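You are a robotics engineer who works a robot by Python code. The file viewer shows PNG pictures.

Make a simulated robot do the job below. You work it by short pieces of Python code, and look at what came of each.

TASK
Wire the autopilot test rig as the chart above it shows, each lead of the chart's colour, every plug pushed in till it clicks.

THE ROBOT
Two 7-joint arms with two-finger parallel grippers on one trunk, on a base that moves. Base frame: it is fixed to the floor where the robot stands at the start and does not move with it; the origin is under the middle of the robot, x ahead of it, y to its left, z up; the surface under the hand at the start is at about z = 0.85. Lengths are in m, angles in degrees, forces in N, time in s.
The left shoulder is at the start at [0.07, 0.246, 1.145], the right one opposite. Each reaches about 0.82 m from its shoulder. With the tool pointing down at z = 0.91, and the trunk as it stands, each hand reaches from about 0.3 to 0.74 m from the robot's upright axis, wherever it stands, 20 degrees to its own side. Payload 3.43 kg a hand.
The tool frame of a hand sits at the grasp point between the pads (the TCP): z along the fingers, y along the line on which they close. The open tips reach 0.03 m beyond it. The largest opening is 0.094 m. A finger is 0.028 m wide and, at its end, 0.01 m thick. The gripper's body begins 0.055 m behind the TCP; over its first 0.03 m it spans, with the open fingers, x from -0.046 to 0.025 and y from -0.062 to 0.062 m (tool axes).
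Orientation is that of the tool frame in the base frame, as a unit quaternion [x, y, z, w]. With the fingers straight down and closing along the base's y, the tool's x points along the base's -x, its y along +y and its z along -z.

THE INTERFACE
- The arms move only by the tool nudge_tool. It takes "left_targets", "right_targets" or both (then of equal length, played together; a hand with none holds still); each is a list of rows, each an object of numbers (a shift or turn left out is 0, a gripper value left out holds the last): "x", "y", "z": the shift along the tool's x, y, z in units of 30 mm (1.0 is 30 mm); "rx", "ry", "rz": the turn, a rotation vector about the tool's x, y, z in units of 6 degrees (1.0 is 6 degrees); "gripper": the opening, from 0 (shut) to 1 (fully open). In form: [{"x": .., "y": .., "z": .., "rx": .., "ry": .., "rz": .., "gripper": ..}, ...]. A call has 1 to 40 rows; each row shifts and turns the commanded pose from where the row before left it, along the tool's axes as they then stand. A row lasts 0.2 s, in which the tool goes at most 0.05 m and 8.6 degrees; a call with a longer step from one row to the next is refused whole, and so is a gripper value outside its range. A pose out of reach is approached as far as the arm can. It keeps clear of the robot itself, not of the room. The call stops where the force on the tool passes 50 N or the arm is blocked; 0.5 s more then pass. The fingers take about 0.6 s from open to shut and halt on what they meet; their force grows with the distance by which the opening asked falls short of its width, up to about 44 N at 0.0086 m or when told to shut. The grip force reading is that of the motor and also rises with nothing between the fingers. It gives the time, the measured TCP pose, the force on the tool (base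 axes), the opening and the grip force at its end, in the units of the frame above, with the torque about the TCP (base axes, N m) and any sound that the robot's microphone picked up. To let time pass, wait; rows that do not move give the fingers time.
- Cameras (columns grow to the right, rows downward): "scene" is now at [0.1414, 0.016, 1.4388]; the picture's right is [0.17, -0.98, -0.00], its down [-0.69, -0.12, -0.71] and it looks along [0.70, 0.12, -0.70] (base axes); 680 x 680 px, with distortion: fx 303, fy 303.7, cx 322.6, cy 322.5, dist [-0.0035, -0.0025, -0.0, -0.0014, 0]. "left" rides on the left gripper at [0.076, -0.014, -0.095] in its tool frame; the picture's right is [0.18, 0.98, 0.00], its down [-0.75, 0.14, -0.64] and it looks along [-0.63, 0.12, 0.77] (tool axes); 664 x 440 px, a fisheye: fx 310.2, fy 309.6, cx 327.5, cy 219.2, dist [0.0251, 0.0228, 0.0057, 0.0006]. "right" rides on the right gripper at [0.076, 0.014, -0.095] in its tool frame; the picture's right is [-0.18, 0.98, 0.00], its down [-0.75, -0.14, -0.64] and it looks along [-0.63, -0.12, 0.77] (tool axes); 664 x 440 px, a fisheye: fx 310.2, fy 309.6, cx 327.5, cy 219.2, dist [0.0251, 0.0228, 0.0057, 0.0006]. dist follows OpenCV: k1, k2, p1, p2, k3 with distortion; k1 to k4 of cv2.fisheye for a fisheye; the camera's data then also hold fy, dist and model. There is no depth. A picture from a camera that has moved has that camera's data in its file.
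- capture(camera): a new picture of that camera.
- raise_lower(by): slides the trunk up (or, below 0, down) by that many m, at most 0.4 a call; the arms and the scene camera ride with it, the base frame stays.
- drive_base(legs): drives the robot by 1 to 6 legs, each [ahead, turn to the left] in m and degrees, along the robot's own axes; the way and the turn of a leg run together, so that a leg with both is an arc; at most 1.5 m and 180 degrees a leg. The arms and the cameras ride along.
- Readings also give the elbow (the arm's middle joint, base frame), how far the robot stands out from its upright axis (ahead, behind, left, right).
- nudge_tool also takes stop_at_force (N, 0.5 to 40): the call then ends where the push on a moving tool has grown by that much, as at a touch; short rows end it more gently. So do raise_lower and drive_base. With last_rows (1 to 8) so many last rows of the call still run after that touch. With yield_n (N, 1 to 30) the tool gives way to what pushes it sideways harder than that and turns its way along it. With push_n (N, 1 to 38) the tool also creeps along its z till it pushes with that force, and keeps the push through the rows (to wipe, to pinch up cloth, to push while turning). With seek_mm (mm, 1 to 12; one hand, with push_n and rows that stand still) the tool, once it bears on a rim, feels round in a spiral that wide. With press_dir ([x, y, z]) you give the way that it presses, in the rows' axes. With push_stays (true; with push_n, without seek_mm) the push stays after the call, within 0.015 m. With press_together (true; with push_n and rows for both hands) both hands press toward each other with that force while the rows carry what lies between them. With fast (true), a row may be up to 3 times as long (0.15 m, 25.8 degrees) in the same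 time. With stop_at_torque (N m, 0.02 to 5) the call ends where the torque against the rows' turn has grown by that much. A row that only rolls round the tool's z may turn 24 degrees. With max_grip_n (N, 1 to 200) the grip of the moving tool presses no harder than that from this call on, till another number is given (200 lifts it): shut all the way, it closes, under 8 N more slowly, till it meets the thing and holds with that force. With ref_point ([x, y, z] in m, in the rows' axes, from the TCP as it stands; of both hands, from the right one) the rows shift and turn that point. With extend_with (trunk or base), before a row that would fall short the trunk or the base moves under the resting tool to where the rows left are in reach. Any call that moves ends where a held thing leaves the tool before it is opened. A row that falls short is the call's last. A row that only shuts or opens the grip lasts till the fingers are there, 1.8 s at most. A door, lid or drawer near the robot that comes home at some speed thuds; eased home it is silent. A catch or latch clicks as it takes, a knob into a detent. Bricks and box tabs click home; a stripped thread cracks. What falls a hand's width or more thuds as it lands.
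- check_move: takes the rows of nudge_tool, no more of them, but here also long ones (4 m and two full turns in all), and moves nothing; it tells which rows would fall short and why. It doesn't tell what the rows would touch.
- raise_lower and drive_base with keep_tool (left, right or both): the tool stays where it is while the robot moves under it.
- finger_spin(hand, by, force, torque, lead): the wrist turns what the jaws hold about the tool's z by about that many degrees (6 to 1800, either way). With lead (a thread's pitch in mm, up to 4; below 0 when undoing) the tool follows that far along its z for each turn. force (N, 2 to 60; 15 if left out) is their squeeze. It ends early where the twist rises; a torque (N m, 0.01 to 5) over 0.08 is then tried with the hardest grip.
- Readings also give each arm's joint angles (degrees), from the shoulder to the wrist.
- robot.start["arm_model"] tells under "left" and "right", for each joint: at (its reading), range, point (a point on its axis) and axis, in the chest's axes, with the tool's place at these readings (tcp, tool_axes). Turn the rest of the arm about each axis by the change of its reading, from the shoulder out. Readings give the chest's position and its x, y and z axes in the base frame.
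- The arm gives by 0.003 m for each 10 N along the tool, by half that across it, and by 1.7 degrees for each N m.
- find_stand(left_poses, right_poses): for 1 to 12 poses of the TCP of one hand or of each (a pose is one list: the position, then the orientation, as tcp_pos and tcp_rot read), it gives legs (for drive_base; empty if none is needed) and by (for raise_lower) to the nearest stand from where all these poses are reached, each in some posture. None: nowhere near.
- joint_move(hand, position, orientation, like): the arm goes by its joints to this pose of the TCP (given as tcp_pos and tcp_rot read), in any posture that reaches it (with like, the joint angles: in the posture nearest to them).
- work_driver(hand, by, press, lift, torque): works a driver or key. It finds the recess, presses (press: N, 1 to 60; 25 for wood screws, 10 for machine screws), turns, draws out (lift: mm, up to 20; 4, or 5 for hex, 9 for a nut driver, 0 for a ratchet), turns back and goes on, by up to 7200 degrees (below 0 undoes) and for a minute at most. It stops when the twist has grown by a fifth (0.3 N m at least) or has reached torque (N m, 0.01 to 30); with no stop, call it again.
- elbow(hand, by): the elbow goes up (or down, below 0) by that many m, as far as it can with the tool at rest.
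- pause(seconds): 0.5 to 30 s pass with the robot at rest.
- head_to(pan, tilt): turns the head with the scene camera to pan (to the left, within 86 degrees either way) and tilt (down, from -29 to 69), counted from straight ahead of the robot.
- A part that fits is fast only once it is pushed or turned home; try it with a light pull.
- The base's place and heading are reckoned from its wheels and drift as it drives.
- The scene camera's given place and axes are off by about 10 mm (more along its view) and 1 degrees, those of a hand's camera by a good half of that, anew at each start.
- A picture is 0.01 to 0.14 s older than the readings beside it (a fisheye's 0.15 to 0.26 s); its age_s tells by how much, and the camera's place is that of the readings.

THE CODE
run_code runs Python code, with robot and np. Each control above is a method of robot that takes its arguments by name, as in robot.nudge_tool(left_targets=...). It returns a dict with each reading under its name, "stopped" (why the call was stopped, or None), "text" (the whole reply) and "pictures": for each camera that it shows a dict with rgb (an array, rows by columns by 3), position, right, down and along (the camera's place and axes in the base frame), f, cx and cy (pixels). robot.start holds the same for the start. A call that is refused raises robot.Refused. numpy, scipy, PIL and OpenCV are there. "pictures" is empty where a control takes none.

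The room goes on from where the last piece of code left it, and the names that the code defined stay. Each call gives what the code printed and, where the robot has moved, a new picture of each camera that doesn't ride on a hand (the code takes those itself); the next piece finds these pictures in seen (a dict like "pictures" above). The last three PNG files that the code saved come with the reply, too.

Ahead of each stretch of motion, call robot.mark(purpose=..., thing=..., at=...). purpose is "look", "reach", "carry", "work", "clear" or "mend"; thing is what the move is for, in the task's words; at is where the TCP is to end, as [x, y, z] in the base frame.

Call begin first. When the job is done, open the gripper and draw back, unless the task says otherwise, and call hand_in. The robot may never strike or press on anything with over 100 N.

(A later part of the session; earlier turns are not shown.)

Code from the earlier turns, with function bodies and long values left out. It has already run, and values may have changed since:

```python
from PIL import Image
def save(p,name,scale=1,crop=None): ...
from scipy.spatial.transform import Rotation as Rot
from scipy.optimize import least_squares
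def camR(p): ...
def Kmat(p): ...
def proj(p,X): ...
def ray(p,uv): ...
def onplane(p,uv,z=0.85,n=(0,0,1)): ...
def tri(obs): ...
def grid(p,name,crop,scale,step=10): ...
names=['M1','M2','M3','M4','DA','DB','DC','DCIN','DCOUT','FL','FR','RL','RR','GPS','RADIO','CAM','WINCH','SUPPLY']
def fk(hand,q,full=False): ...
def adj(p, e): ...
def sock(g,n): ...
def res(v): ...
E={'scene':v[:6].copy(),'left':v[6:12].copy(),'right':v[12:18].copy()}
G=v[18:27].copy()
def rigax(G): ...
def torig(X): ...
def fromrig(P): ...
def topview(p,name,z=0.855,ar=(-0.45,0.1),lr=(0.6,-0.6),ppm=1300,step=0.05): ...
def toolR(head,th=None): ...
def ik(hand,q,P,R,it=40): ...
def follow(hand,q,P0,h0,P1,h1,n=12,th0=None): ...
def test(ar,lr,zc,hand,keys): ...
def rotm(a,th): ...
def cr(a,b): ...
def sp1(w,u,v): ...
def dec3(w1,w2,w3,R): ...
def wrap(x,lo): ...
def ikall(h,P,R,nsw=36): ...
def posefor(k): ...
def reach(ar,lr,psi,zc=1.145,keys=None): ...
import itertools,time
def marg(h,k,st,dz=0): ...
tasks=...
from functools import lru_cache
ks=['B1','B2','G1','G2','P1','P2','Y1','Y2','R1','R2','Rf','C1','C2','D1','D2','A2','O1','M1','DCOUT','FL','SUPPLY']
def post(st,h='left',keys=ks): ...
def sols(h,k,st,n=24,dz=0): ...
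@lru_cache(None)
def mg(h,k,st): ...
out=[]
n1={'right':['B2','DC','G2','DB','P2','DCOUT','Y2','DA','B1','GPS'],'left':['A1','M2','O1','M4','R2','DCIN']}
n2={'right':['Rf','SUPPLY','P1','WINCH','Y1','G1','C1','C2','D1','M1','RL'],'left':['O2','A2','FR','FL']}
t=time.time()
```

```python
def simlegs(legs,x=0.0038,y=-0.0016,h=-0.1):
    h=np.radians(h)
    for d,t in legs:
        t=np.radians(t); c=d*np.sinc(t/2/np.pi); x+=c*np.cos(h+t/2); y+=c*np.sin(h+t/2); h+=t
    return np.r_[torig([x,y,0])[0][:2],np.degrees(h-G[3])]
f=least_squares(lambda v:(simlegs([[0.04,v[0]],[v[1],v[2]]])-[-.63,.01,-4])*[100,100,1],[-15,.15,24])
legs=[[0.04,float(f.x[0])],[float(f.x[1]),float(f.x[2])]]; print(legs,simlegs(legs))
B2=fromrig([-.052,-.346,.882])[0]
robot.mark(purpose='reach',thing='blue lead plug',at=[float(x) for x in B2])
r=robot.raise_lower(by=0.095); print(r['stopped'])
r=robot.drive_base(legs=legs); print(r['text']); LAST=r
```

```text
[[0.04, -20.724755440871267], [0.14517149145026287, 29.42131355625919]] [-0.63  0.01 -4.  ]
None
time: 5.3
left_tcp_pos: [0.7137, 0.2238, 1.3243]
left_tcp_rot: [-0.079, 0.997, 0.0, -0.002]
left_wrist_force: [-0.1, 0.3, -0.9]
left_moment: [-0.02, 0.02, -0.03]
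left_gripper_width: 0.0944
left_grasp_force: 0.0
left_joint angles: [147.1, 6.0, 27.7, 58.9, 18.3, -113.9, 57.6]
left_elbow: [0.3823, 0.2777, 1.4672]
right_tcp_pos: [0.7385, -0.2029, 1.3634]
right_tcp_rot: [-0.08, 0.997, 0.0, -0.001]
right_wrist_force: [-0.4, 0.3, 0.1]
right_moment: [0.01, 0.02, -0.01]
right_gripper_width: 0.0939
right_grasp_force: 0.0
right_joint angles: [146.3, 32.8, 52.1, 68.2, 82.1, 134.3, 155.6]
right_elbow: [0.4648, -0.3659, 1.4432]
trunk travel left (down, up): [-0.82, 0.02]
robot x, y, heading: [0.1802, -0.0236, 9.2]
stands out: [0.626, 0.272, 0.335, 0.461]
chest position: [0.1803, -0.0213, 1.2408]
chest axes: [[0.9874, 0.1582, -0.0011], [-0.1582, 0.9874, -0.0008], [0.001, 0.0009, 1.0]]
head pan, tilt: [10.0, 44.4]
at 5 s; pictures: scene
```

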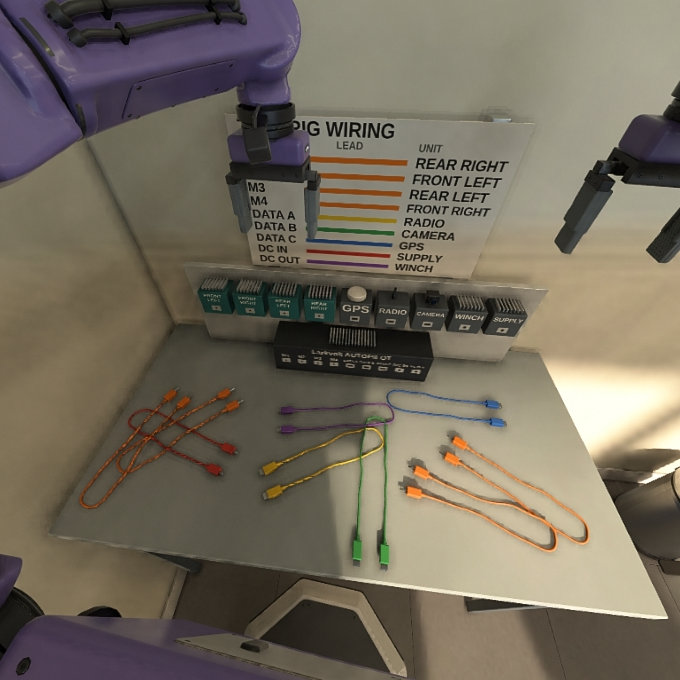

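```python
def cap(c): return robot.capture(camera=c)['pictures'][c]
s1=cap('scene'); L1=cap('left'); R1=cap('right')
from PIL import ImageDraw
def overlay(p,name,pts,crop=None,scale=2):
    crop=crop or (0,0,p['rgb'].shape[1],p['rgb'].shape[0])
    im=Image.fromarray(p['rgb']).crop(crop); im=im.resize((int(im.width*scale),int(im.height*scale)),Image.BICUBIC); d=ImageDraw.Draw(im)
    for u,v_ in proj(p,pts):
        x=(u-crop[0]+.5)*scale; y=(v_-crop[1]+.5)*scale; d.line([(x-5,y),(x+5,y)],fill=(255,0,255)); d.line([(x,y-5),(x,y+5)],fill=(255,0,255))
    im.save(name)
SP=np.array([sock(G,n) for n in names])
overlay(adj(s1,E['scene']),'a.png',SP,(180,110,560,390),4)
overlay(adj(L1,E['left']),'b.png',SP)
overlay(adj(R1,E['right']),'c.png',SP)
```

```text
at 5 s; pictures: a.png, b.png, c.png
```

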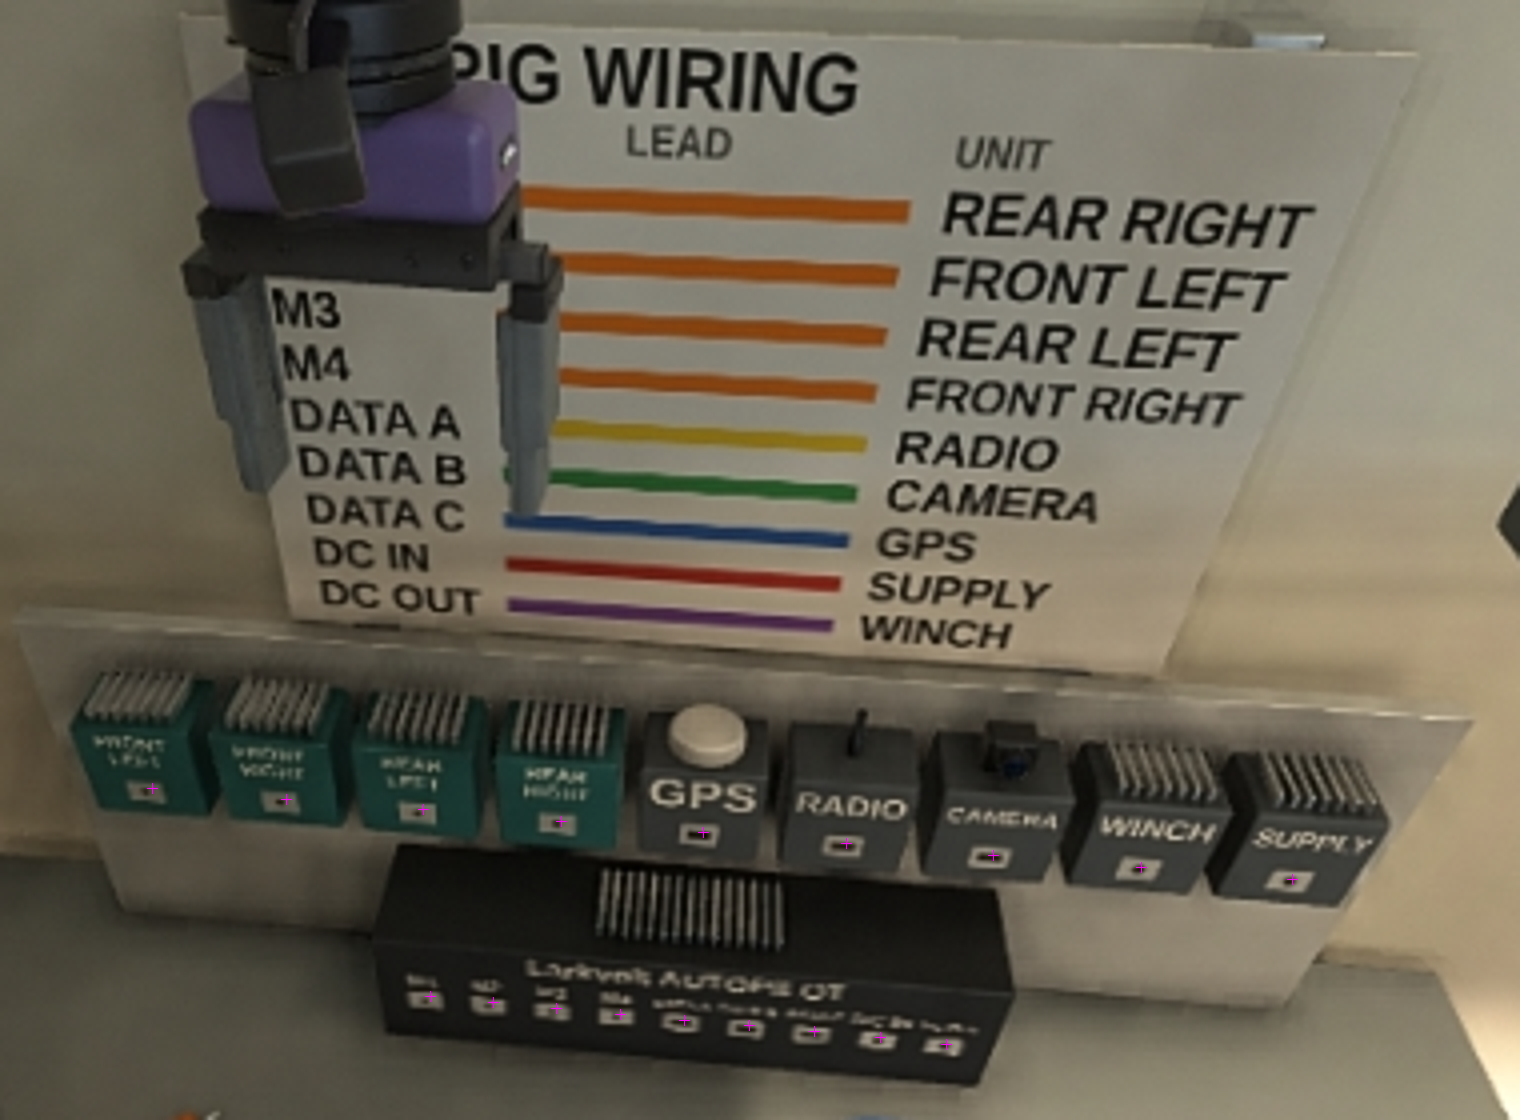

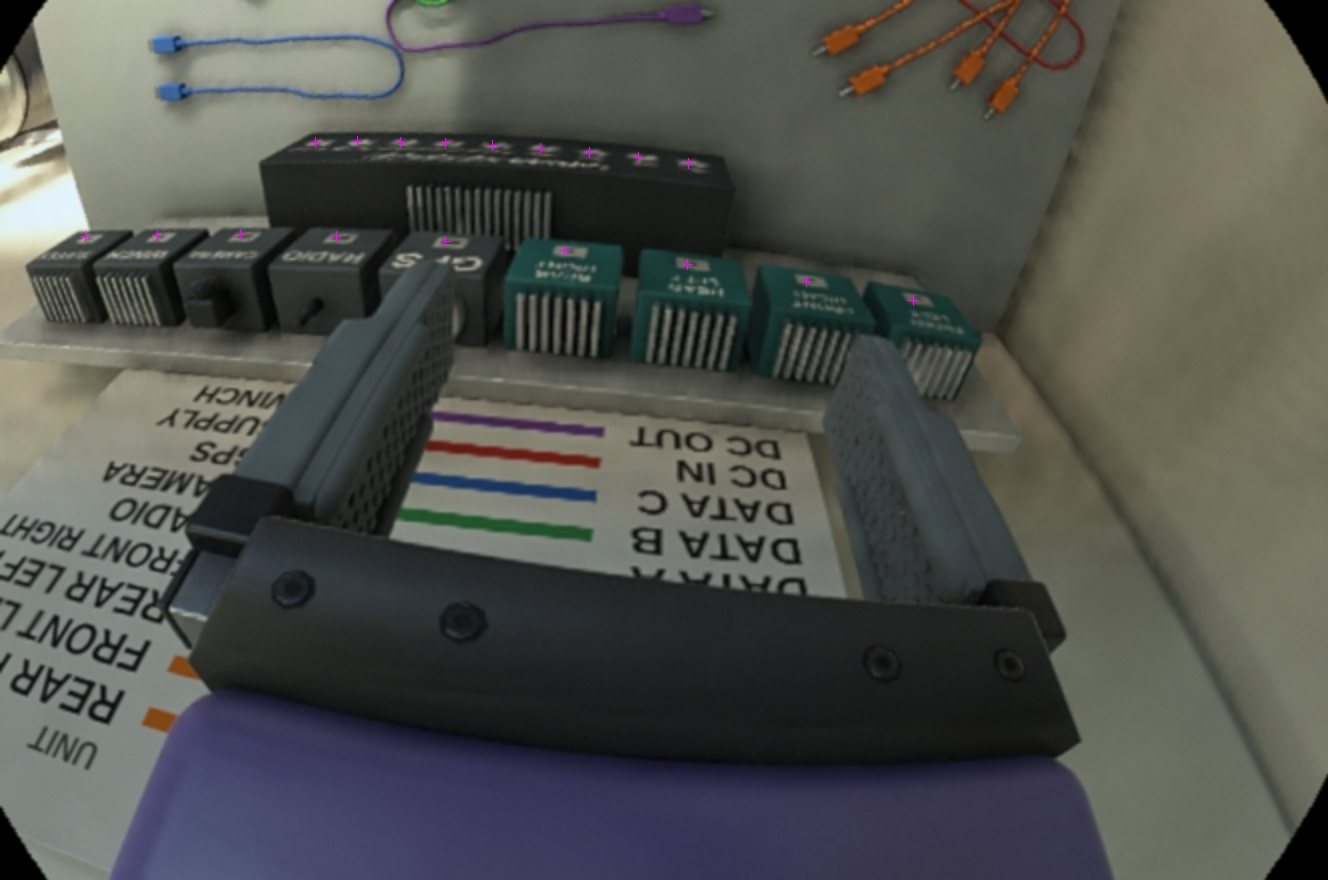

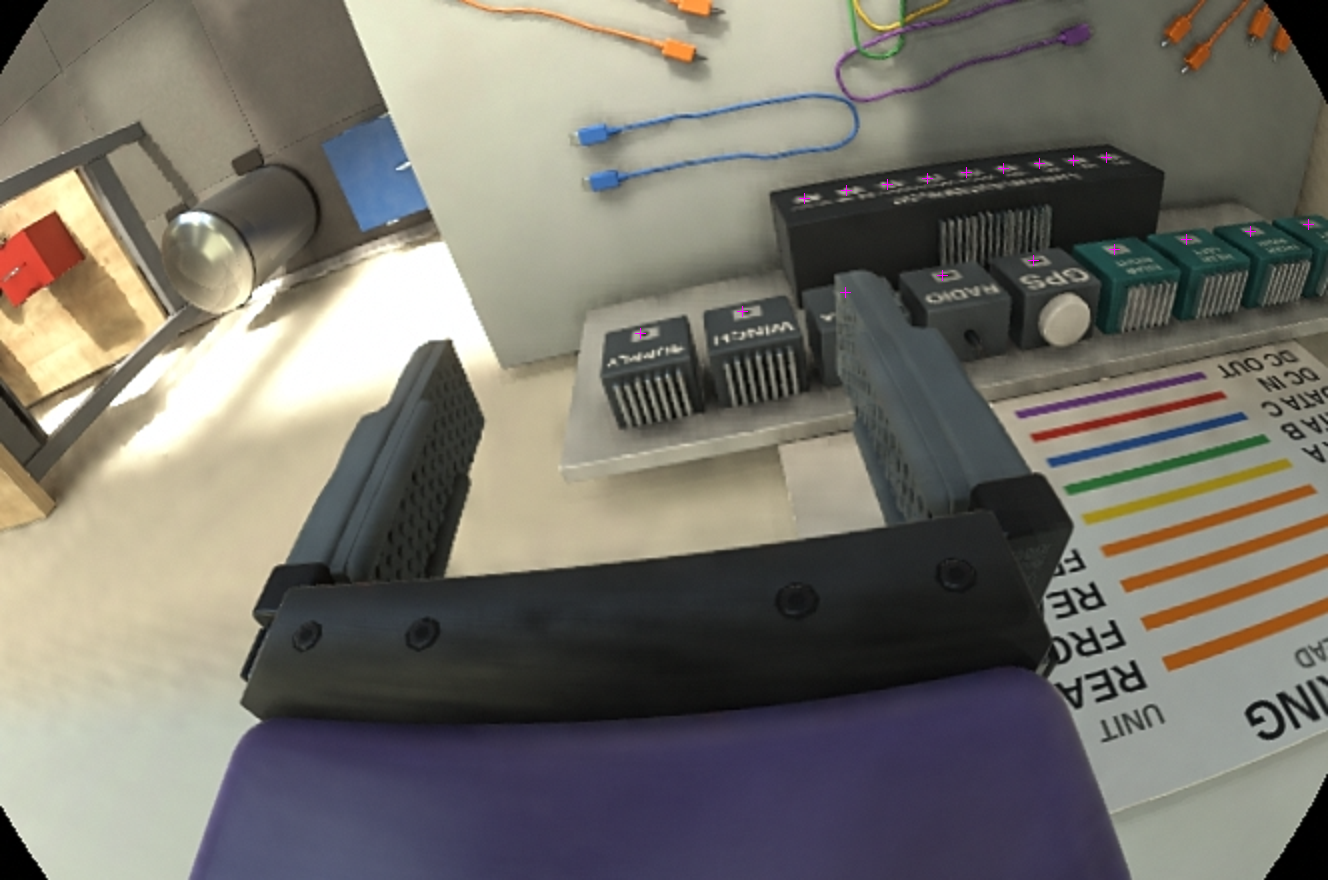

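```python
def chest(r=None):
    r=r or LAST; M=np.array(r['chest axes'],float); u,s,vt=np.linalg.svd(M); return np.array(r['chest position'],float),(u@vt).T
def pose(h,r=None):
    r=r or LAST; return np.array(r[h+'_tcp_pos'],float),Rot.from_quat(r[h+'_tcp_rot']).as_matrix()
def RT(headdeg,th=None): return toolR(np.radians(headdeg)+G[3],None if th is None else np.radians(th))
def iksol(h,P,R,n=36):
    c,C=chest(); return [(m,q,torig(C@e+c)[0]) for m,q,e in ikall(h,C.T@(P-c),C.T@R,n) if q[5]<0]
P=fromrig([-.06,-.335,.99])[0]; R=RT(-90)
for m,q,e in iksol('right',P,R): print(round(m),np.round(q),np.round(e,2))
print()
for m,q,e in iksol('right',fromrig([-.028,-.084,.915])[0],RT(0)): print(round(m),np.round(q),np.round(e,2))
```

```text
20 [107.  34.  50.  77. -59. -91. 152.] [-0.34 -0.4   1.3 ]
17 [101.  38.  62.  77. -64. -98. 155.] [-0.35 -0.41  1.27]
14 [  93.   41.   74.   77.  -68. -106.  158.] [-0.35 -0.42  1.24]
12 [  84.   42.   87.   77.  -72. -114.  160.] [-0.36 -0.42  1.21]
10 [  75.   41.  101.   77.  -76. -122.  162.] [-0.36 -0.42  1.19]
8 [  67.   39.  114.   77.  -80. -130.  164.] [-0.36 -0.41  1.16]
7 [  59.   36.  126.   77.  -84. -138.  165.] [-0.37 -0.4   1.13]
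6 [  53.   32.  136.   77.  -88. -145.  166.] [-0.37 -0.38  1.11]
1 [  49.   27.  146.   77.  -93. -151.  166.] [-0.37 -0.36  1.08]
3 [119. -20. -25.  77.  31. -55.  94.] [-0.32 -0.16  1.35]
9 [122. -14. -17.  77.  17. -53. 102.] [-0.32 -0.19  1.36]
15 [123.  -8.  -9.  77.   3. -54. 110.] [-0.32 -0.22  1.37]
22 [124.  -1.  -2.  77.  -9. -56. 118.] [-0.32 -0.25  1.38]
28 [123.   5.   6.  77. -21. -60. 126.] [-0.32 -0.28  1.38]
35 [122.  12.  14.  77. -31. -64. 133.] [-0.33 -0.3   1.37]
33 [120.  18.  22.  77. -39. -70. 139.] [-0.33 -0.33  1.36]
28 [117.  24.  30.  77. -47. -76. 144.] [-0.33 -0.36  1.34]
24 [113.  30.  40.  77. -53. -83. 148.] [-0.34 -0.38  1.32]

35 [ 99.  12.  51.  75. -77. -54.  79.] [-0.29 -0.29  1.27]
38 [ 93.  15.  60.  75. -82. -61.  80.] [-0.3  -0.31  1.24]
41 [ 87.  18.  69.  75. -88. -67.  81.] [-0.3  -0.32  1.22]
43 [ 81.  20.  79.  75. -92. -74.  81.] [-0.31 -0.32  1.19]
44 [ 74.  21.  89.  75. -97. -80.  80.] [-0.32 -0.33  1.16]
43 [  67.   20.   99.   75. -102.  -86.   79.] [-0.32 -0.32  1.13]
38 [  60.   19.  109.   75. -107.  -92.   78.] [-0.33 -0.32  1.11]
29 [  54.   16.  118.   75. -112.  -97.   75.] [-0.35 -0.31  1.08]
20 [  48.   13.  127.   75. -118. -101.   72.] [-0.36 -0.29  1.06]
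11 [  43.    8.  136.   75. -124. -105.   69.] [-0.37 -0.27  1.04]
3 [  39.    3.  144.   75. -131. -107.   65.] [-0.38 -0.25  1.03]
1 [117. -22.   5.  75.   1. -23.  30.] [-0.32 -0.14  1.33]
7 [115. -16.  12.  75. -21. -25.  45.] [-0.31 -0.17  1.33]
13 [114. -10.  20.  75. -38. -29.  58.] [-0.31 -0.19  1.33]
19 [111.  -4.  27.  75. -52. -35.  67.] [-0.3  -0.22  1.32]
25 [108.   2.  34.  75. -62. -41.  72.] [-0.3  -0.25  1.31]
30 [104.   7.  42.  75. -70. -47.  76.] [-0.29 -0.27  1.29]
at 5 s; pictures: none, as the robot has not moved
```

```python
HP=np.array([[x,y,z] for x in(-.046,.025) for y in(-.062,.062) for z in(-.055,-.12)]+[[x,y,.03] for x in(-.014,.014) for y in(-.057,.057)]+[[.1,0,-.095]])
def simj(h,q1,n=10):
    q0=np.array(LAST[h+'_joint angles']); c,C=chest()
    for s in np.linspace(0,1,n+1):
        p,r=fk(h,q0+(np.array(q1)-q0)*s); X=torig((p+HP@r.T)@C.T+c)
        print(round(s,1),np.round(torig(C@p+c)[0],3),'max a %.3f min z %.3f'%(X[:,0].max(),X[:,2].min()))
simj('right',[117,24,30,77,-47,-76,144])
P=fromrig([-.085,-.335,.99])[0]
for m,q,e in iksol('right',P,RT(-80)): print(round(m),np.round(q),np.round(e,2))
```

```text
0.0 [-0.13  -0.284  1.364] max a -0.080 min z 1.334
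0.1 [-0.057 -0.348  1.348] max a -0.024 min z 1.296
0.2 [ 0.009 -0.386  1.362] max a 0.046 min z 1.298
0.3 [ 0.067 -0.385  1.385] max a 0.110 min z 1.320
0.4 [ 0.11  -0.344  1.39 ] max a 0.153 min z 1.321
0.5 [ 0.133 -0.28   1.359] max a 0.166 min z 1.284
0.6 [ 0.129 -0.22   1.29 ] max a 0.171 min z 1.234
0.7 [ 0.098 -0.188  1.193] max a 0.153 min z 1.164
0.8 [ 0.046 -0.201  1.095] max a 0.109 min z 1.053
0.9 [-0.012 -0.255  1.02 ] max a 0.052 min z 0.979
1.0 [-0.059 -0.334  0.989] max a 0.003 min z 0.955
26 [113.  38.  45.  88. -63. -84. 146.] [-0.36 -0.41  1.32]
23 [106.  43.  56.  88. -68. -93. 149.] [-0.37 -0.43  1.29]
21 [  97.   47.   70.   88.  -71. -101.  151.] [-0.37 -0.44  1.26]
18 [  86.   48.   84.   88.  -75. -110.  154.] [-0.38 -0.45  1.22]
16 [  75.   48.   99.   88.  -78. -118.  156.] [-0.38 -0.44  1.19]
15 [  64.   46.  114.   88.  -81. -127.  157.] [-0.39 -0.44  1.16]
14 [  55.   42.  126.   88.  -84. -136.  158.] [-0.39 -0.42  1.12]
9 [  48.   37.  138.   88.  -87. -144.  159.] [-0.39 -0.41  1.1 ]
6 [127. -17. -17.  88.  18. -43.  86.] [-0.33 -0.17  1.38]
13 [128. -10. -10.  88.   2. -43.  97.] [-0.34 -0.21  1.4 ]
21 [129.  -2.  -3.  88. -13. -45. 108.] [-0.34 -0.24  1.4 ]
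28 [129.   5.   4.  88. -26. -49. 117.] [-0.34 -0.27  1.4 ]
35 [128.  12.  11.  88. -37. -55. 125.] [-0.34 -0.31  1.39]
40 [126.  19.  18.  88. -45. -61. 132.] [-0.35 -0.34  1.38]
34 [123.  26.  26.  88. -52. -69. 138.] [-0.35 -0.37  1.36]
30 [119.  33.  34.  88. -58. -76. 142.] [-0.36 -0.39  1.34]
at 5 s; pictures: none, as the robot has not moved
```

```python
for hd in(180,150):
    P=fromrig([-.35,-.084,1.0])[0]
    S=iksol('right',P,RT(hd))
    for m,q,e in S: print(hd,round(m),np.round(q),np.round(e,2))
m,q,e=max(iksol('right',P,RT(180)),key=lambda x:x[0]); simj('right',q)
```

```text
180 18 [127.  21.  46. 126. -31. -64. -97.] [-0.35 -0.33  1.39]
180 18 [119.  27.  52. 126. -37. -72. -88.] [-0.34 -0.36  1.36]
180 18 [110.  33.  60. 126. -42. -81. -80.] [-0.34 -0.38  1.32]
180 18 [100.  37.  70. 126. -45. -91. -73.] [-0.34 -0.4   1.27]
180 18 [  89.   39.   80.  126.  -46. -102.  -67.] [-0.35 -0.41  1.23]
180 18 [  76.   40.   91.  126.  -46. -113.  -60.] [-0.36 -0.41  1.18]
180 18 [  64.   39.  102.  126.  -44. -126.  -52.] [-0.37 -0.41  1.14]
180 18 [  53.   36.  113.  126.  -40. -140.  -42.] [-0.38 -0.4   1.1 ]
180 3 [  43.   31.  122.  126.  -28. -161.  -26.] [-0.4  -0.38  1.06]
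180 6 [ 154.  -17.   27.  126.   30.  -49. -155.] [-0.43 -0.15  1.47]
180 14 [ 150.   -9.   29.  126.   15.  -48. -143.] [-0.41 -0.19  1.47]
180 18 [ 145.   -1.   32.  126.    0.  -48. -130.] [-0.39 -0.23  1.46]
180 18 [ 140.    7.   36.  126.  -13.  -52. -118.] [-0.38 -0.27  1.45]
180 18 [ 134.   14.   40.  126.  -23.  -57. -106.] [-0.36 -0.3   1.42]
150 13 [130.  26.  41. 131. -34. -52. -76.] [-0.37 -0.36  1.4 ]
150 13 [123.  33.  48. 131. -42. -60. -67.] [-0.36 -0.39  1.36]
150 0 [ -57.  147. -132.  131.  -42.  -60.  -67.] [-0.36 -0.39  1.36]
150 13 [113.  39.  56. 131. -47. -69. -59.] [-0.36 -0.41  1.32]
150 13 [102.  44.  67. 131. -51. -79. -52.] [-0.37 -0.43  1.28]
150 13 [ 89.  46.  79. 131. -53. -89. -46.] [-0.37 -0.44  1.23]
150 13 [  75.   47.   92.  131.  -54. -100.  -40.] [-0.38 -0.44  1.19]
150 13 [  62.   46.  105.  131.  -53. -112.  -34.] [-0.39 -0.44  1.14]
150 13 [  49.   42.  117.  131.  -52. -124.  -28.] [-0.41 -0.42  1.1 ]
150 13 [  39.   37.  126.  131.  -47. -139.  -19.] [-0.42 -0.4   1.06]
150 5 [  30.   31.  134.  131.  -38. -159.   -5.] [-0.44 -0.38  1.03]
150 8 [ 155.  -15.   23.  131.   43.  -44. -144.] [-0.43 -0.16  1.48]
150 13 [ 151.   -6.   25.  131.   26.  -40. -132.] [-0.42 -0.2   1.48]
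150 13 [ 147.    2.   28.  131.    8.  -38. -117.] [-0.4  -0.25  1.47]
150 13 [ 142.   11.   31.  131.   -9.  -40. -102.] [-0.39 -0.29  1.45]
150 13 [137.  19.  36. 131. -24. -45. -88.] [-0.38 -0.33  1.43]
0.0 [-0.13  -0.284  1.364] max a -0.080 min z 1.334
0.1 [-0.071 -0.313  1.342] max a -0.015 min z 1.291
0.2 [-0.013 -0.312  1.344] max a 0.053 min z 1.283
0.3 [ 0.034 -0.269  1.351] max a 0.092 min z 1.309
0.4 [ 0.054 -0.19   1.343] max a 0.088 min z 1.292
0.5 [ 0.037 -0.096  1.309] max a 0.083 min z 1.246
0.6 [-0.02  -0.013  1.25 ] max a 0.015 min z 1.185
0.7 [-0.108  0.035  1.174] max a -0.054 min z 1.119
0.8 [-0.208  0.035  1.098] max a -0.141 min z 1.062
0.9 [-0.295 -0.011  1.037] max a -0.203 min z 1.000
1.0 [-0.35  -0.084  1.   ] max a -0.223 min z 0.967
at 5 s; pictures: none, as the robot has not moved
```

```python
def evalj(h,q0,q1,n=14):
    c,C=chest(); ps=[];ma=-9;mz=9
    for s in np.linspace(0,1,n+1):
        p,r=fk(h,q0+(q1-q0)*s); X=torig((p+HP@r.T)@C.T+c); ps.append(p); ma=max(ma,X[:,0].max()); mz=min(mz,X[:,2].min())
    ps=np.array(ps); d=ps[-1]-ps[0]; tt=np.clip((ps-ps[0])@d/(d@d),0,1); dev=np.linalg.norm(ps-ps[0]-tt[:,None]*d,axis=1).max()
    return round(dev,3),round(ma,3),round(mz,3),round(np.linalg.norm(np.diff(ps,axis=0),axis=1).sum(),2)
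c,C=chest()
S=[x for x in iksol('right',fromrig([-.35,-.084,1.0])[0],RT(180)) if x[0]>15]
for Pm,hd,th in[((-.28,-.25,1.15),60,10),((-.28,-.2,1.10),90,15),((-.30,-.15,1.08),120,20)]:
    o=[(m,q,torig(C@e+c)[0]) for m,q,e in ikall('right',C.T@(fromrig(Pm)[0]-c),C.T@RT(hd,th),18) if q[5]>0 and q[0]>0]
    print(Pm,hd)
    for m,q,e in o:
        b=min([(evalj('right',q,x[1]),np.round(x[1])) for x in S],key=lambda z:z[0][0])
        print('  ',round(m),np.round(q),np.round(e,2),b)
```

```text
(-0.28, -0.25, 1.15) 60
   7 [163.  71.  33. 134.  87.  94. 139.] [-0.54 -0.51  1.34] ((np.float64(0.208), np.float64(-0.065), np.float64(0.967), np.float64(0.6)), array([ 145.,   -1.,   32.,  126.,    0.,  -48., -130.]))
   10 [ 86.  79. 113. 134.  66. 116. 135.] [-0.51 -0.52  1.25] ((np.float64(0.272), np.float64(-0.099), np.float64(0.967), np.float64(0.75)), array([ 145.,   -1.,   32.,  126.,    0.,  -48., -130.]))
(-0.28, -0.2, 1.1) 90
   7 [163.  49.  20. 134. 116.  62. 113.] [-0.51 -0.45  1.42] ((np.float64(0.159), np.float64(-0.093), np.float64(0.967), np.float64(0.47)), array([ 145.,   -1.,   32.,  126.,    0.,  -48., -130.]))
   10 [145.  66.  41. 134.  94.  79. 118.] [-0.5  -0.5   1.34] ((np.float64(0.183), np.float64(-0.091), np.float64(0.967), np.float64(0.51)), array([ 145.,   -1.,   32.,  126.,    0.,  -48., -130.]))
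   10 [ 92.  74.  97. 134.  74. 100. 116.] [-0.49 -0.51  1.25] ((np.float64(0.237), np.float64(-0.115), np.float64(0.967), np.float64(0.63)), array([ 145.,   -1.,   32.,  126.,    0.,  -48., -130.]))
   2 [ 46.  63. 145. 134.  51. 124. 106.] [-0.47 -0.49  1.16] ((np.float64(0.286), np.float64(-0.061), np.float64(0.967), np.float64(0.86)), array([  64.,   39.,  102.,  126.,  -44., -126.,  -52.]))
   0 [170.  30.  10. 134. 142.  50.  98.] [-0.51 -0.38  1.48] ((np.float64(0.144), np.float64(-0.101), np.float64(0.967), np.float64(0.44)), array([ 145.,   -1.,   32.,  126.,    0.,  -48., -130.]))
(-0.3, -0.15, 1.08) 120
   13 [150.  43.  30. 131. 124.  61.  85.] [-0.46 -0.43  1.42] ((np.float64(0.152), np.float64(-0.113), np.float64(0.967), np.float64(0.43)), array([ 145.,   -1.,   32.,  126.,    0.,  -48., -130.]))
   13 [130.  58.  51. 131. 101.  77.  93.] [-0.45 -0.48  1.34] ((np.float64(0.175), np.float64(-0.115), np.float64(0.967), np.float64(0.47)), array([ 145.,   -1.,   32.,  126.,    0.,  -48., -130.]))
   13 [ 93.  64.  90. 131.  80.  96.  93.] [-0.44 -0.49  1.25] ((np.float64(0.219), np.float64(-0.135), np.float64(0.967), np.float64(0.56)), array([ 145.,   -1.,   32.,  126.,    0.,  -48., -130.]))
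   13 [ 56.  57. 129. 131.  58. 120.  86.] [-0.44 -0.48  1.16] ((np.float64(0.272), np.float64(-0.074), np.float64(0.967), np.float64(0.82)), array([  76.,   40.,   91.,  126.,  -46., -113.,  -60.]))
   2 [ 168.  -12.    6.  131. -159.   60.   20.] [-0.49 -0.18  1.51] ((np.float64(0.116), np.float64(-0.192), np.float64(0.937), np.float64(0.29)), array([100.,  37.,  70., 126., -45., -91., -73.]))
   10 [160.  25.  19. 131. 151.  52.  68.] [-0.47 -0.36  1.48] ((np.float64(0.139), np.float64(-0.116), np.float64(0.967), np.float64(0.42)), array([ 145.,   -1.,   32.,  126.,    0.,  -48., -130.]))
at 5 s; pictures: none, as the robot has not moved
```

```python
from scipy.interpolate import PchipInterpolator
HEAD={'left':0.,'right':0.}
def five(h,r=None):
    p,R=pose(h,r); y=R[:,1]; hd=np.degrees(np.arctan2(-y[0],y[1])-G[3]); hd=HEAD[h]+wrap(hd-HEAD[h],-180)
    hv=np.array([np.cos(np.radians(hd)+G[3]),np.sin(np.radians(hd)+G[3]),0]); th=np.degrees(np.arctan2(R[:,2]@hv,-R[2,2]))
    return np.r_[torig(p)[0],hd,th]
def mkrows(h,wps,grip=None,v=0.042,w=8.0,gs=(0,1),minrows=2,ease=True,extraR=None):
    p0,R0_=pose(h); f0=five(h); W=np.array([f0]+[list(x) for x in wps],float)
    cost=lambda D: np.maximum(np.linalg.norm(D[:,:3],axis=1)/v,np.hypot(D[:,3],D[:,4])/w)+1e-6
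    t=np.r_[0,np.cumsum(cost(np.diff(W,axis=0)))]
    sp=PchipInterpolator(t,W) if len(W)>2 else (lambda x: W[0]+np.outer(np.atleast_1d(x)/t[-1],W[1]-W[0]))
    tt=np.linspace(0,t[-1],400); ss=np.r_[0,np.cumsum(cost(np.diff(sp(tt),axis=0)))]
    n=max(minrows,int(np.ceil(ss[-1]))+(2 if ease and ss[-1]>1.5 else 0))
    wt=np.ones(n)
    if ease and ss[-1]>1.5: wt[0]=.4; wt[-1]=.3; wt[1]=min(wt[1],.8); wt[-2]=min(wt[-2],.7)
    s=np.cumsum(wt)/wt.sum(); F=sp(np.interp(s*ss[-1],ss,tt))
    res0=Rot.from_matrix(R0_@RT(f0[3],f0[4]).T).as_rotvec(); res1=np.zeros(3) if extraR is None else np.array(extraR)
    rows=[]; p,R=p0,R0_; g0=LAST[h+'_gripper_width']/0.094
    for k in range(n):
        P=fromrig(F[k,:3])[0]; Rk=Rot.from_rotvec(res0*(1-s[k])+res1*s[k]).as_matrix()@RT(F[k,3],F[k,4])
        d=R.T@(P-p)/0.03; rv=np.degrees(Rot.from_matrix(R.T@Rk).as_rotvec())/6
        row=dict(zip(('x','y','z','rx','ry','rz'),[float(x) for x in np.r_[d,rv]]))
        if grip is not None and (k+1)/n>gs[0]: row['gripper']=float(grip)
        rows.append(row); p,R=P,Rk
    return rows
def brief(h,r):
    print(h,'t=%.1f'%r['time'],'stop:',r['stopped'],'| pose',np.round(five(h,r),4),'F',r[h+'_wrist_force'],'w',r[h+'_gripper_width'],'g',r[h+'_grasp_force'],'q',np.round(r[h+'_joint angles']).astype(int),'elb',np.round(torig(r[h+'_elbow'])[0],2))
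    known=('time','left_','right_','trunk','robot x','stands','chest','head pan')
    for ln in r['text'].split('\n'):
        if ln and not ln.startswith(known): print('   >>',ln)
def chk(h,rows):
    c=robot.check_move(**{h+'_targets':rows})['text']
    if c!='every row is in reach': print('CHECK:',c); return False
    return True
def nudge(h,rows,**kw):
    global LAST
    r=robot.nudge_tool(**{h+'_targets':rows},**kw); LAST=r; return r
def go(h,wps,grip=None,check=True,kw={},**k):
    rows=mkrows(h,wps,grip,**k)
    if check and not chk(h,rows): raise RuntimeError('not in reach')
    r=nudge(h,rows,**kw); HEAD[h]=wps[-1][3]; brief(h,r); return r
def mark(purpose,thing,P): robot.mark(purpose=purpose,thing=thing,at=[float(x) for x in fromrig(P[:3])[0]])
print(five('right'),five('left'))
mark('reach','green lead plug',[-.365,-.084,.882])
r=go('right',[(-.30,-.15,1.10,110,20)],grip=0.36)
print(r['pictures'].keys())
R2=cap('right'); save(R2,'a.png',2)
```

```text
[-0.1295 -0.285   1.3634 -3.4213 -0.1142] [-0.0606  0.1368  1.3243 -3.5356 -0.2284]
right t=9.1 stop: None | pose [ -0.3018  -0.1498   1.0992 109.704   19.8534] F [-0.1, 0.7, 0.0] w 0.0337 g 0.1 q [125  63  62 134  95  82 105] elb [-0.46 -0.49  1.32]
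   >> right joints allow a turn about the tool's z of: [70.0, -270.0]
dict_keys([])
at 9 s; pictures: scene, a.png
```

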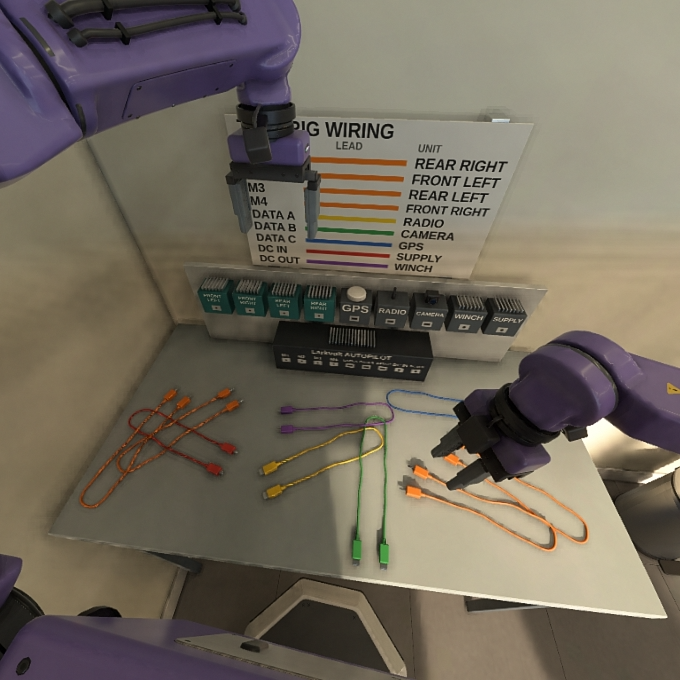

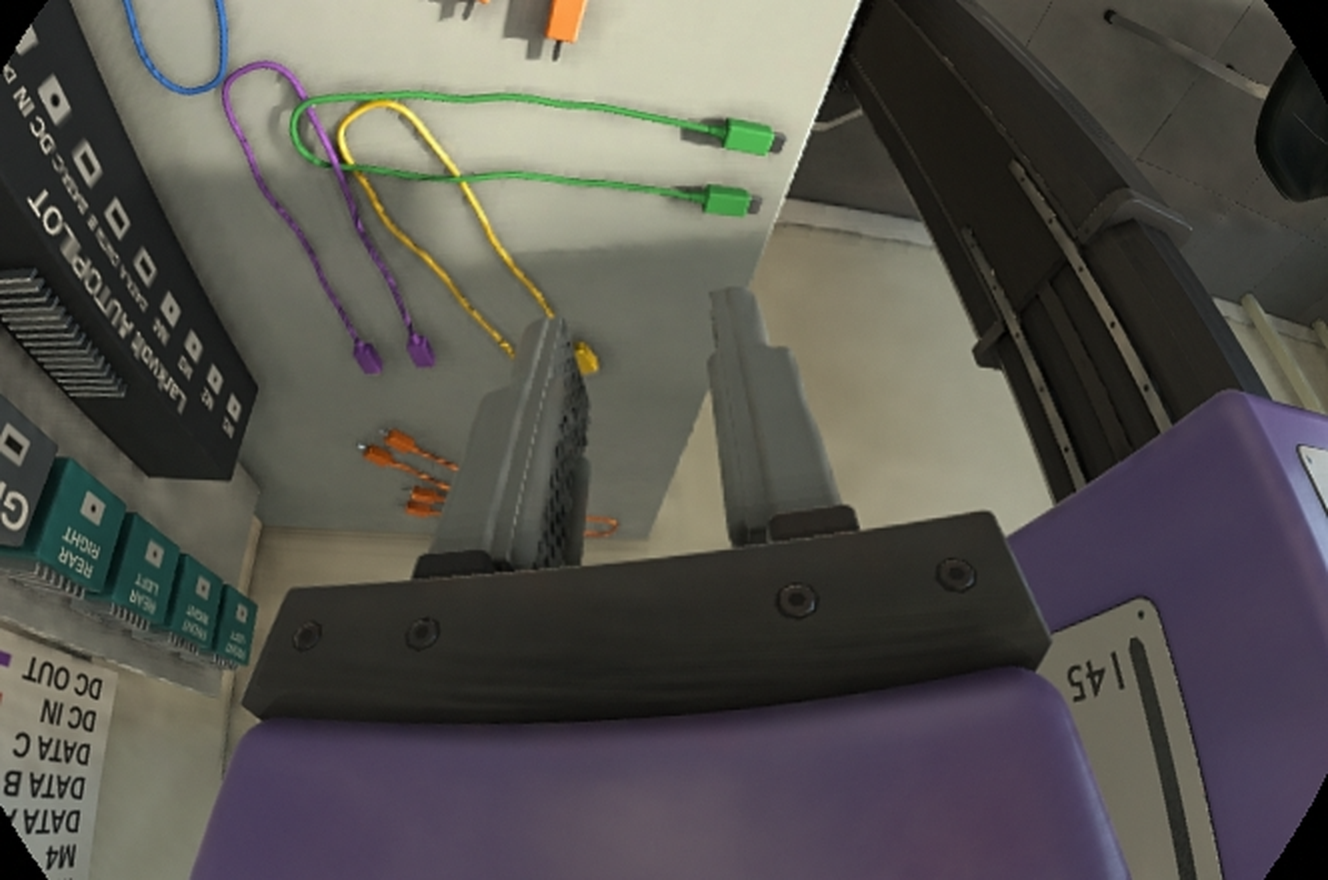

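```python
q0=np.array(LAST['right_joint angles'])
P=fromrig([-.355,-.035,.99])[0]
for m,q,e in iksol('right',P,RT(180)): print(round(m),np.round(q),np.round(e,2),[float(x) for x in evalj('right',q0,q)])
m,q,e=min([x for x in iksol('right',P,RT(180)) if x[0]>15],key=lambda x:evalj('right',q0,x[1])[0]); simj('right',q)
print(torig(onplane(adj(R2,E['right']),[(363,100.5),(373,68.5)],.852)))
```

```text
23 [123.  13.  50. 121. -31. -62. -92.] [-0.33 -0.29  1.38] [0.208, -0.102, 0.957, 0.58]
23 [115.  18.  56. 121. -37. -70. -84.] [-0.32 -0.32  1.35] [0.211, -0.101, 0.957, 0.6]
23 [107.  23.  63. 121. -42. -79. -76.] [-0.32 -0.34  1.31] [0.215, -0.102, 0.957, 0.62]
23 [ 98.  26.  71. 121. -45. -88. -69.] [-0.32 -0.36  1.27] [0.218, -0.106, 0.957, 0.64]
23 [ 88.  28.  80. 121. -48. -98. -63.] [-0.32 -0.37  1.22] [0.222, -0.109, 0.957, 0.66]
23 [  77.   29.   89.  121.  -48. -109.  -57.] [-0.33 -0.37  1.18] [0.227, -0.113, 0.957, 0.69]
23 [  67.   29.   98.  121.  -48. -121.  -50.] [-0.34 -0.37  1.14] [0.235, -0.119, 0.957, 0.72]
23 [  56.   27.  107.  121.  -45. -135.  -41.] [-0.36 -0.36  1.1 ] [0.245, -0.128, 0.957, 0.75]
12 [  47.   24.  115.  121.  -38. -152.  -30.] [-0.38 -0.34  1.06] [0.259, -0.142, 0.957, 0.8]
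0 [ 153.  -23.   32.  121.   34.  -50. -149.] [-0.43 -0.12  1.46] [0.174, -0.14, 0.957, 0.46]
8 [ 148.  -15.   35.  121.   18.  -48. -138.] [-0.41 -0.16  1.46] [0.181, -0.129, 0.957, 0.49]
16 [ 142.   -7.   38.  121.    3.  -48. -126.] [-0.38 -0.19  1.45] [0.189, -0.119, 0.957, 0.51]
23 [ 136.   -0.   41.  121.  -10.  -51. -113.] [-0.36 -0.23  1.43] [0.197, -0.111, 0.957, 0.54]
23 [ 130.    6.   45.  121.  -22.  -56. -102.] [-0.35 -0.26  1.41] [0.203, -0.105, 0.957, 0.56]
0.0 [-0.302 -0.149  1.099] max a -0.222 min z 1.066
0.1 [-0.252 -0.127  1.093] max a -0.183 min z 1.045
0.2 [-0.212 -0.096  1.098] max a -0.151 min z 1.049
0.3 [-0.189 -0.056  1.109] max a -0.128 min z 1.075
0.4 [-0.186 -0.011  1.117] max a -0.120 min z 1.061
0.5 [-0.203  0.031  1.116] max a -0.151 min z 1.051
0.6 [-0.236  0.061  1.102] max a -0.195 min z 1.038
0.7 [-0.276  0.072  1.077] max a -0.202 min z 1.024
0.8 [-0.316  0.058  1.044] max a -0.235 min z 1.007
0.9 [-0.344  0.021  1.012] max a -0.248 min z 0.975
1.0 [-0.355 -0.035  0.99 ] max a -0.228 min z 0.957
[[-0.3831 -0.0273  0.852 ]
 [-0.3826 -0.0758  0.852 ]]
at 9 s; pictures: none, as the robot has not moved
```

```python
P=fromrig([-.355,-.031,.975])[0]
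r=robot.joint_move(hand='right',position=[float(x) for x in P],orientation=[float(x) for x in Rot.from_matrix(RT(180)).as_quat()],like=[142,-7,38,121,3,-48,-126]); LAST=r; HEAD['right']=180; brief('right',r)
R3=cap('right'); save(R3,'a.png',2)
```

```text
right t=13.4 stop: None | pose [ -0.3558  -0.03     0.9739 180.1043  20.0394] F [-1.1, -1.2, -0.9] w 0.0337 g 0.1 q [ 138   -8   38  120   -1  -46 -123] elb [-0.37 -0.19  1.44]
at 13 s; pictures: scene, a.png
```

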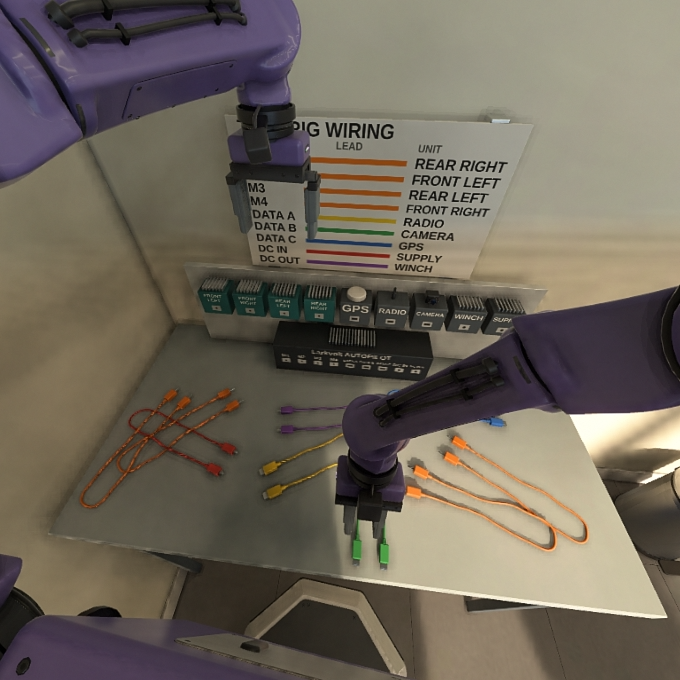

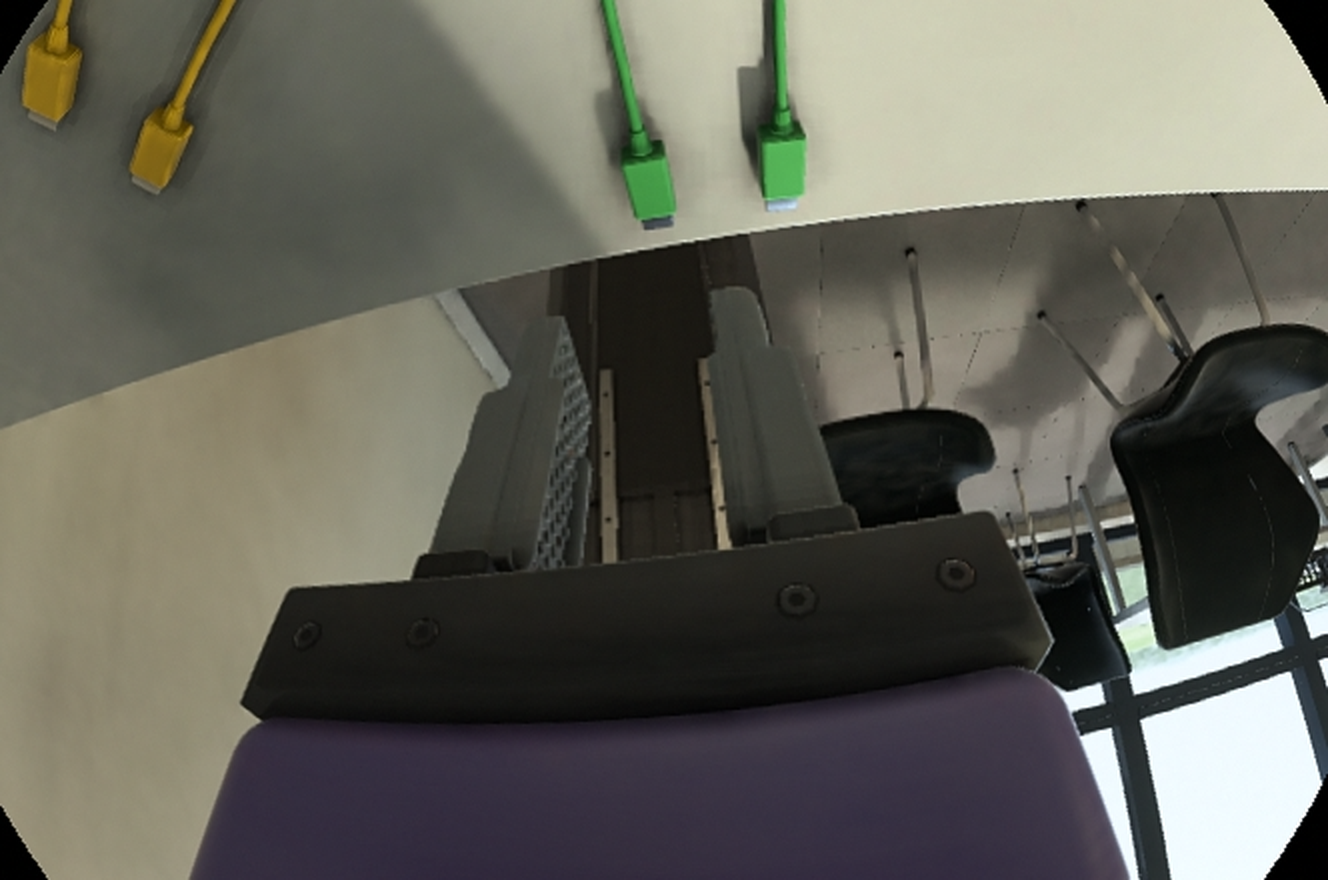

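```python
grid(R3,'a.png',(295,45,425,125),11,5)
grid(R2,'b.png',(330,45,410,120),12,5)
grid(R2,'c.png',(0,0,160,340),4,10)
```

```text
at 13 s; pictures: a.png, b.png, c.png
```

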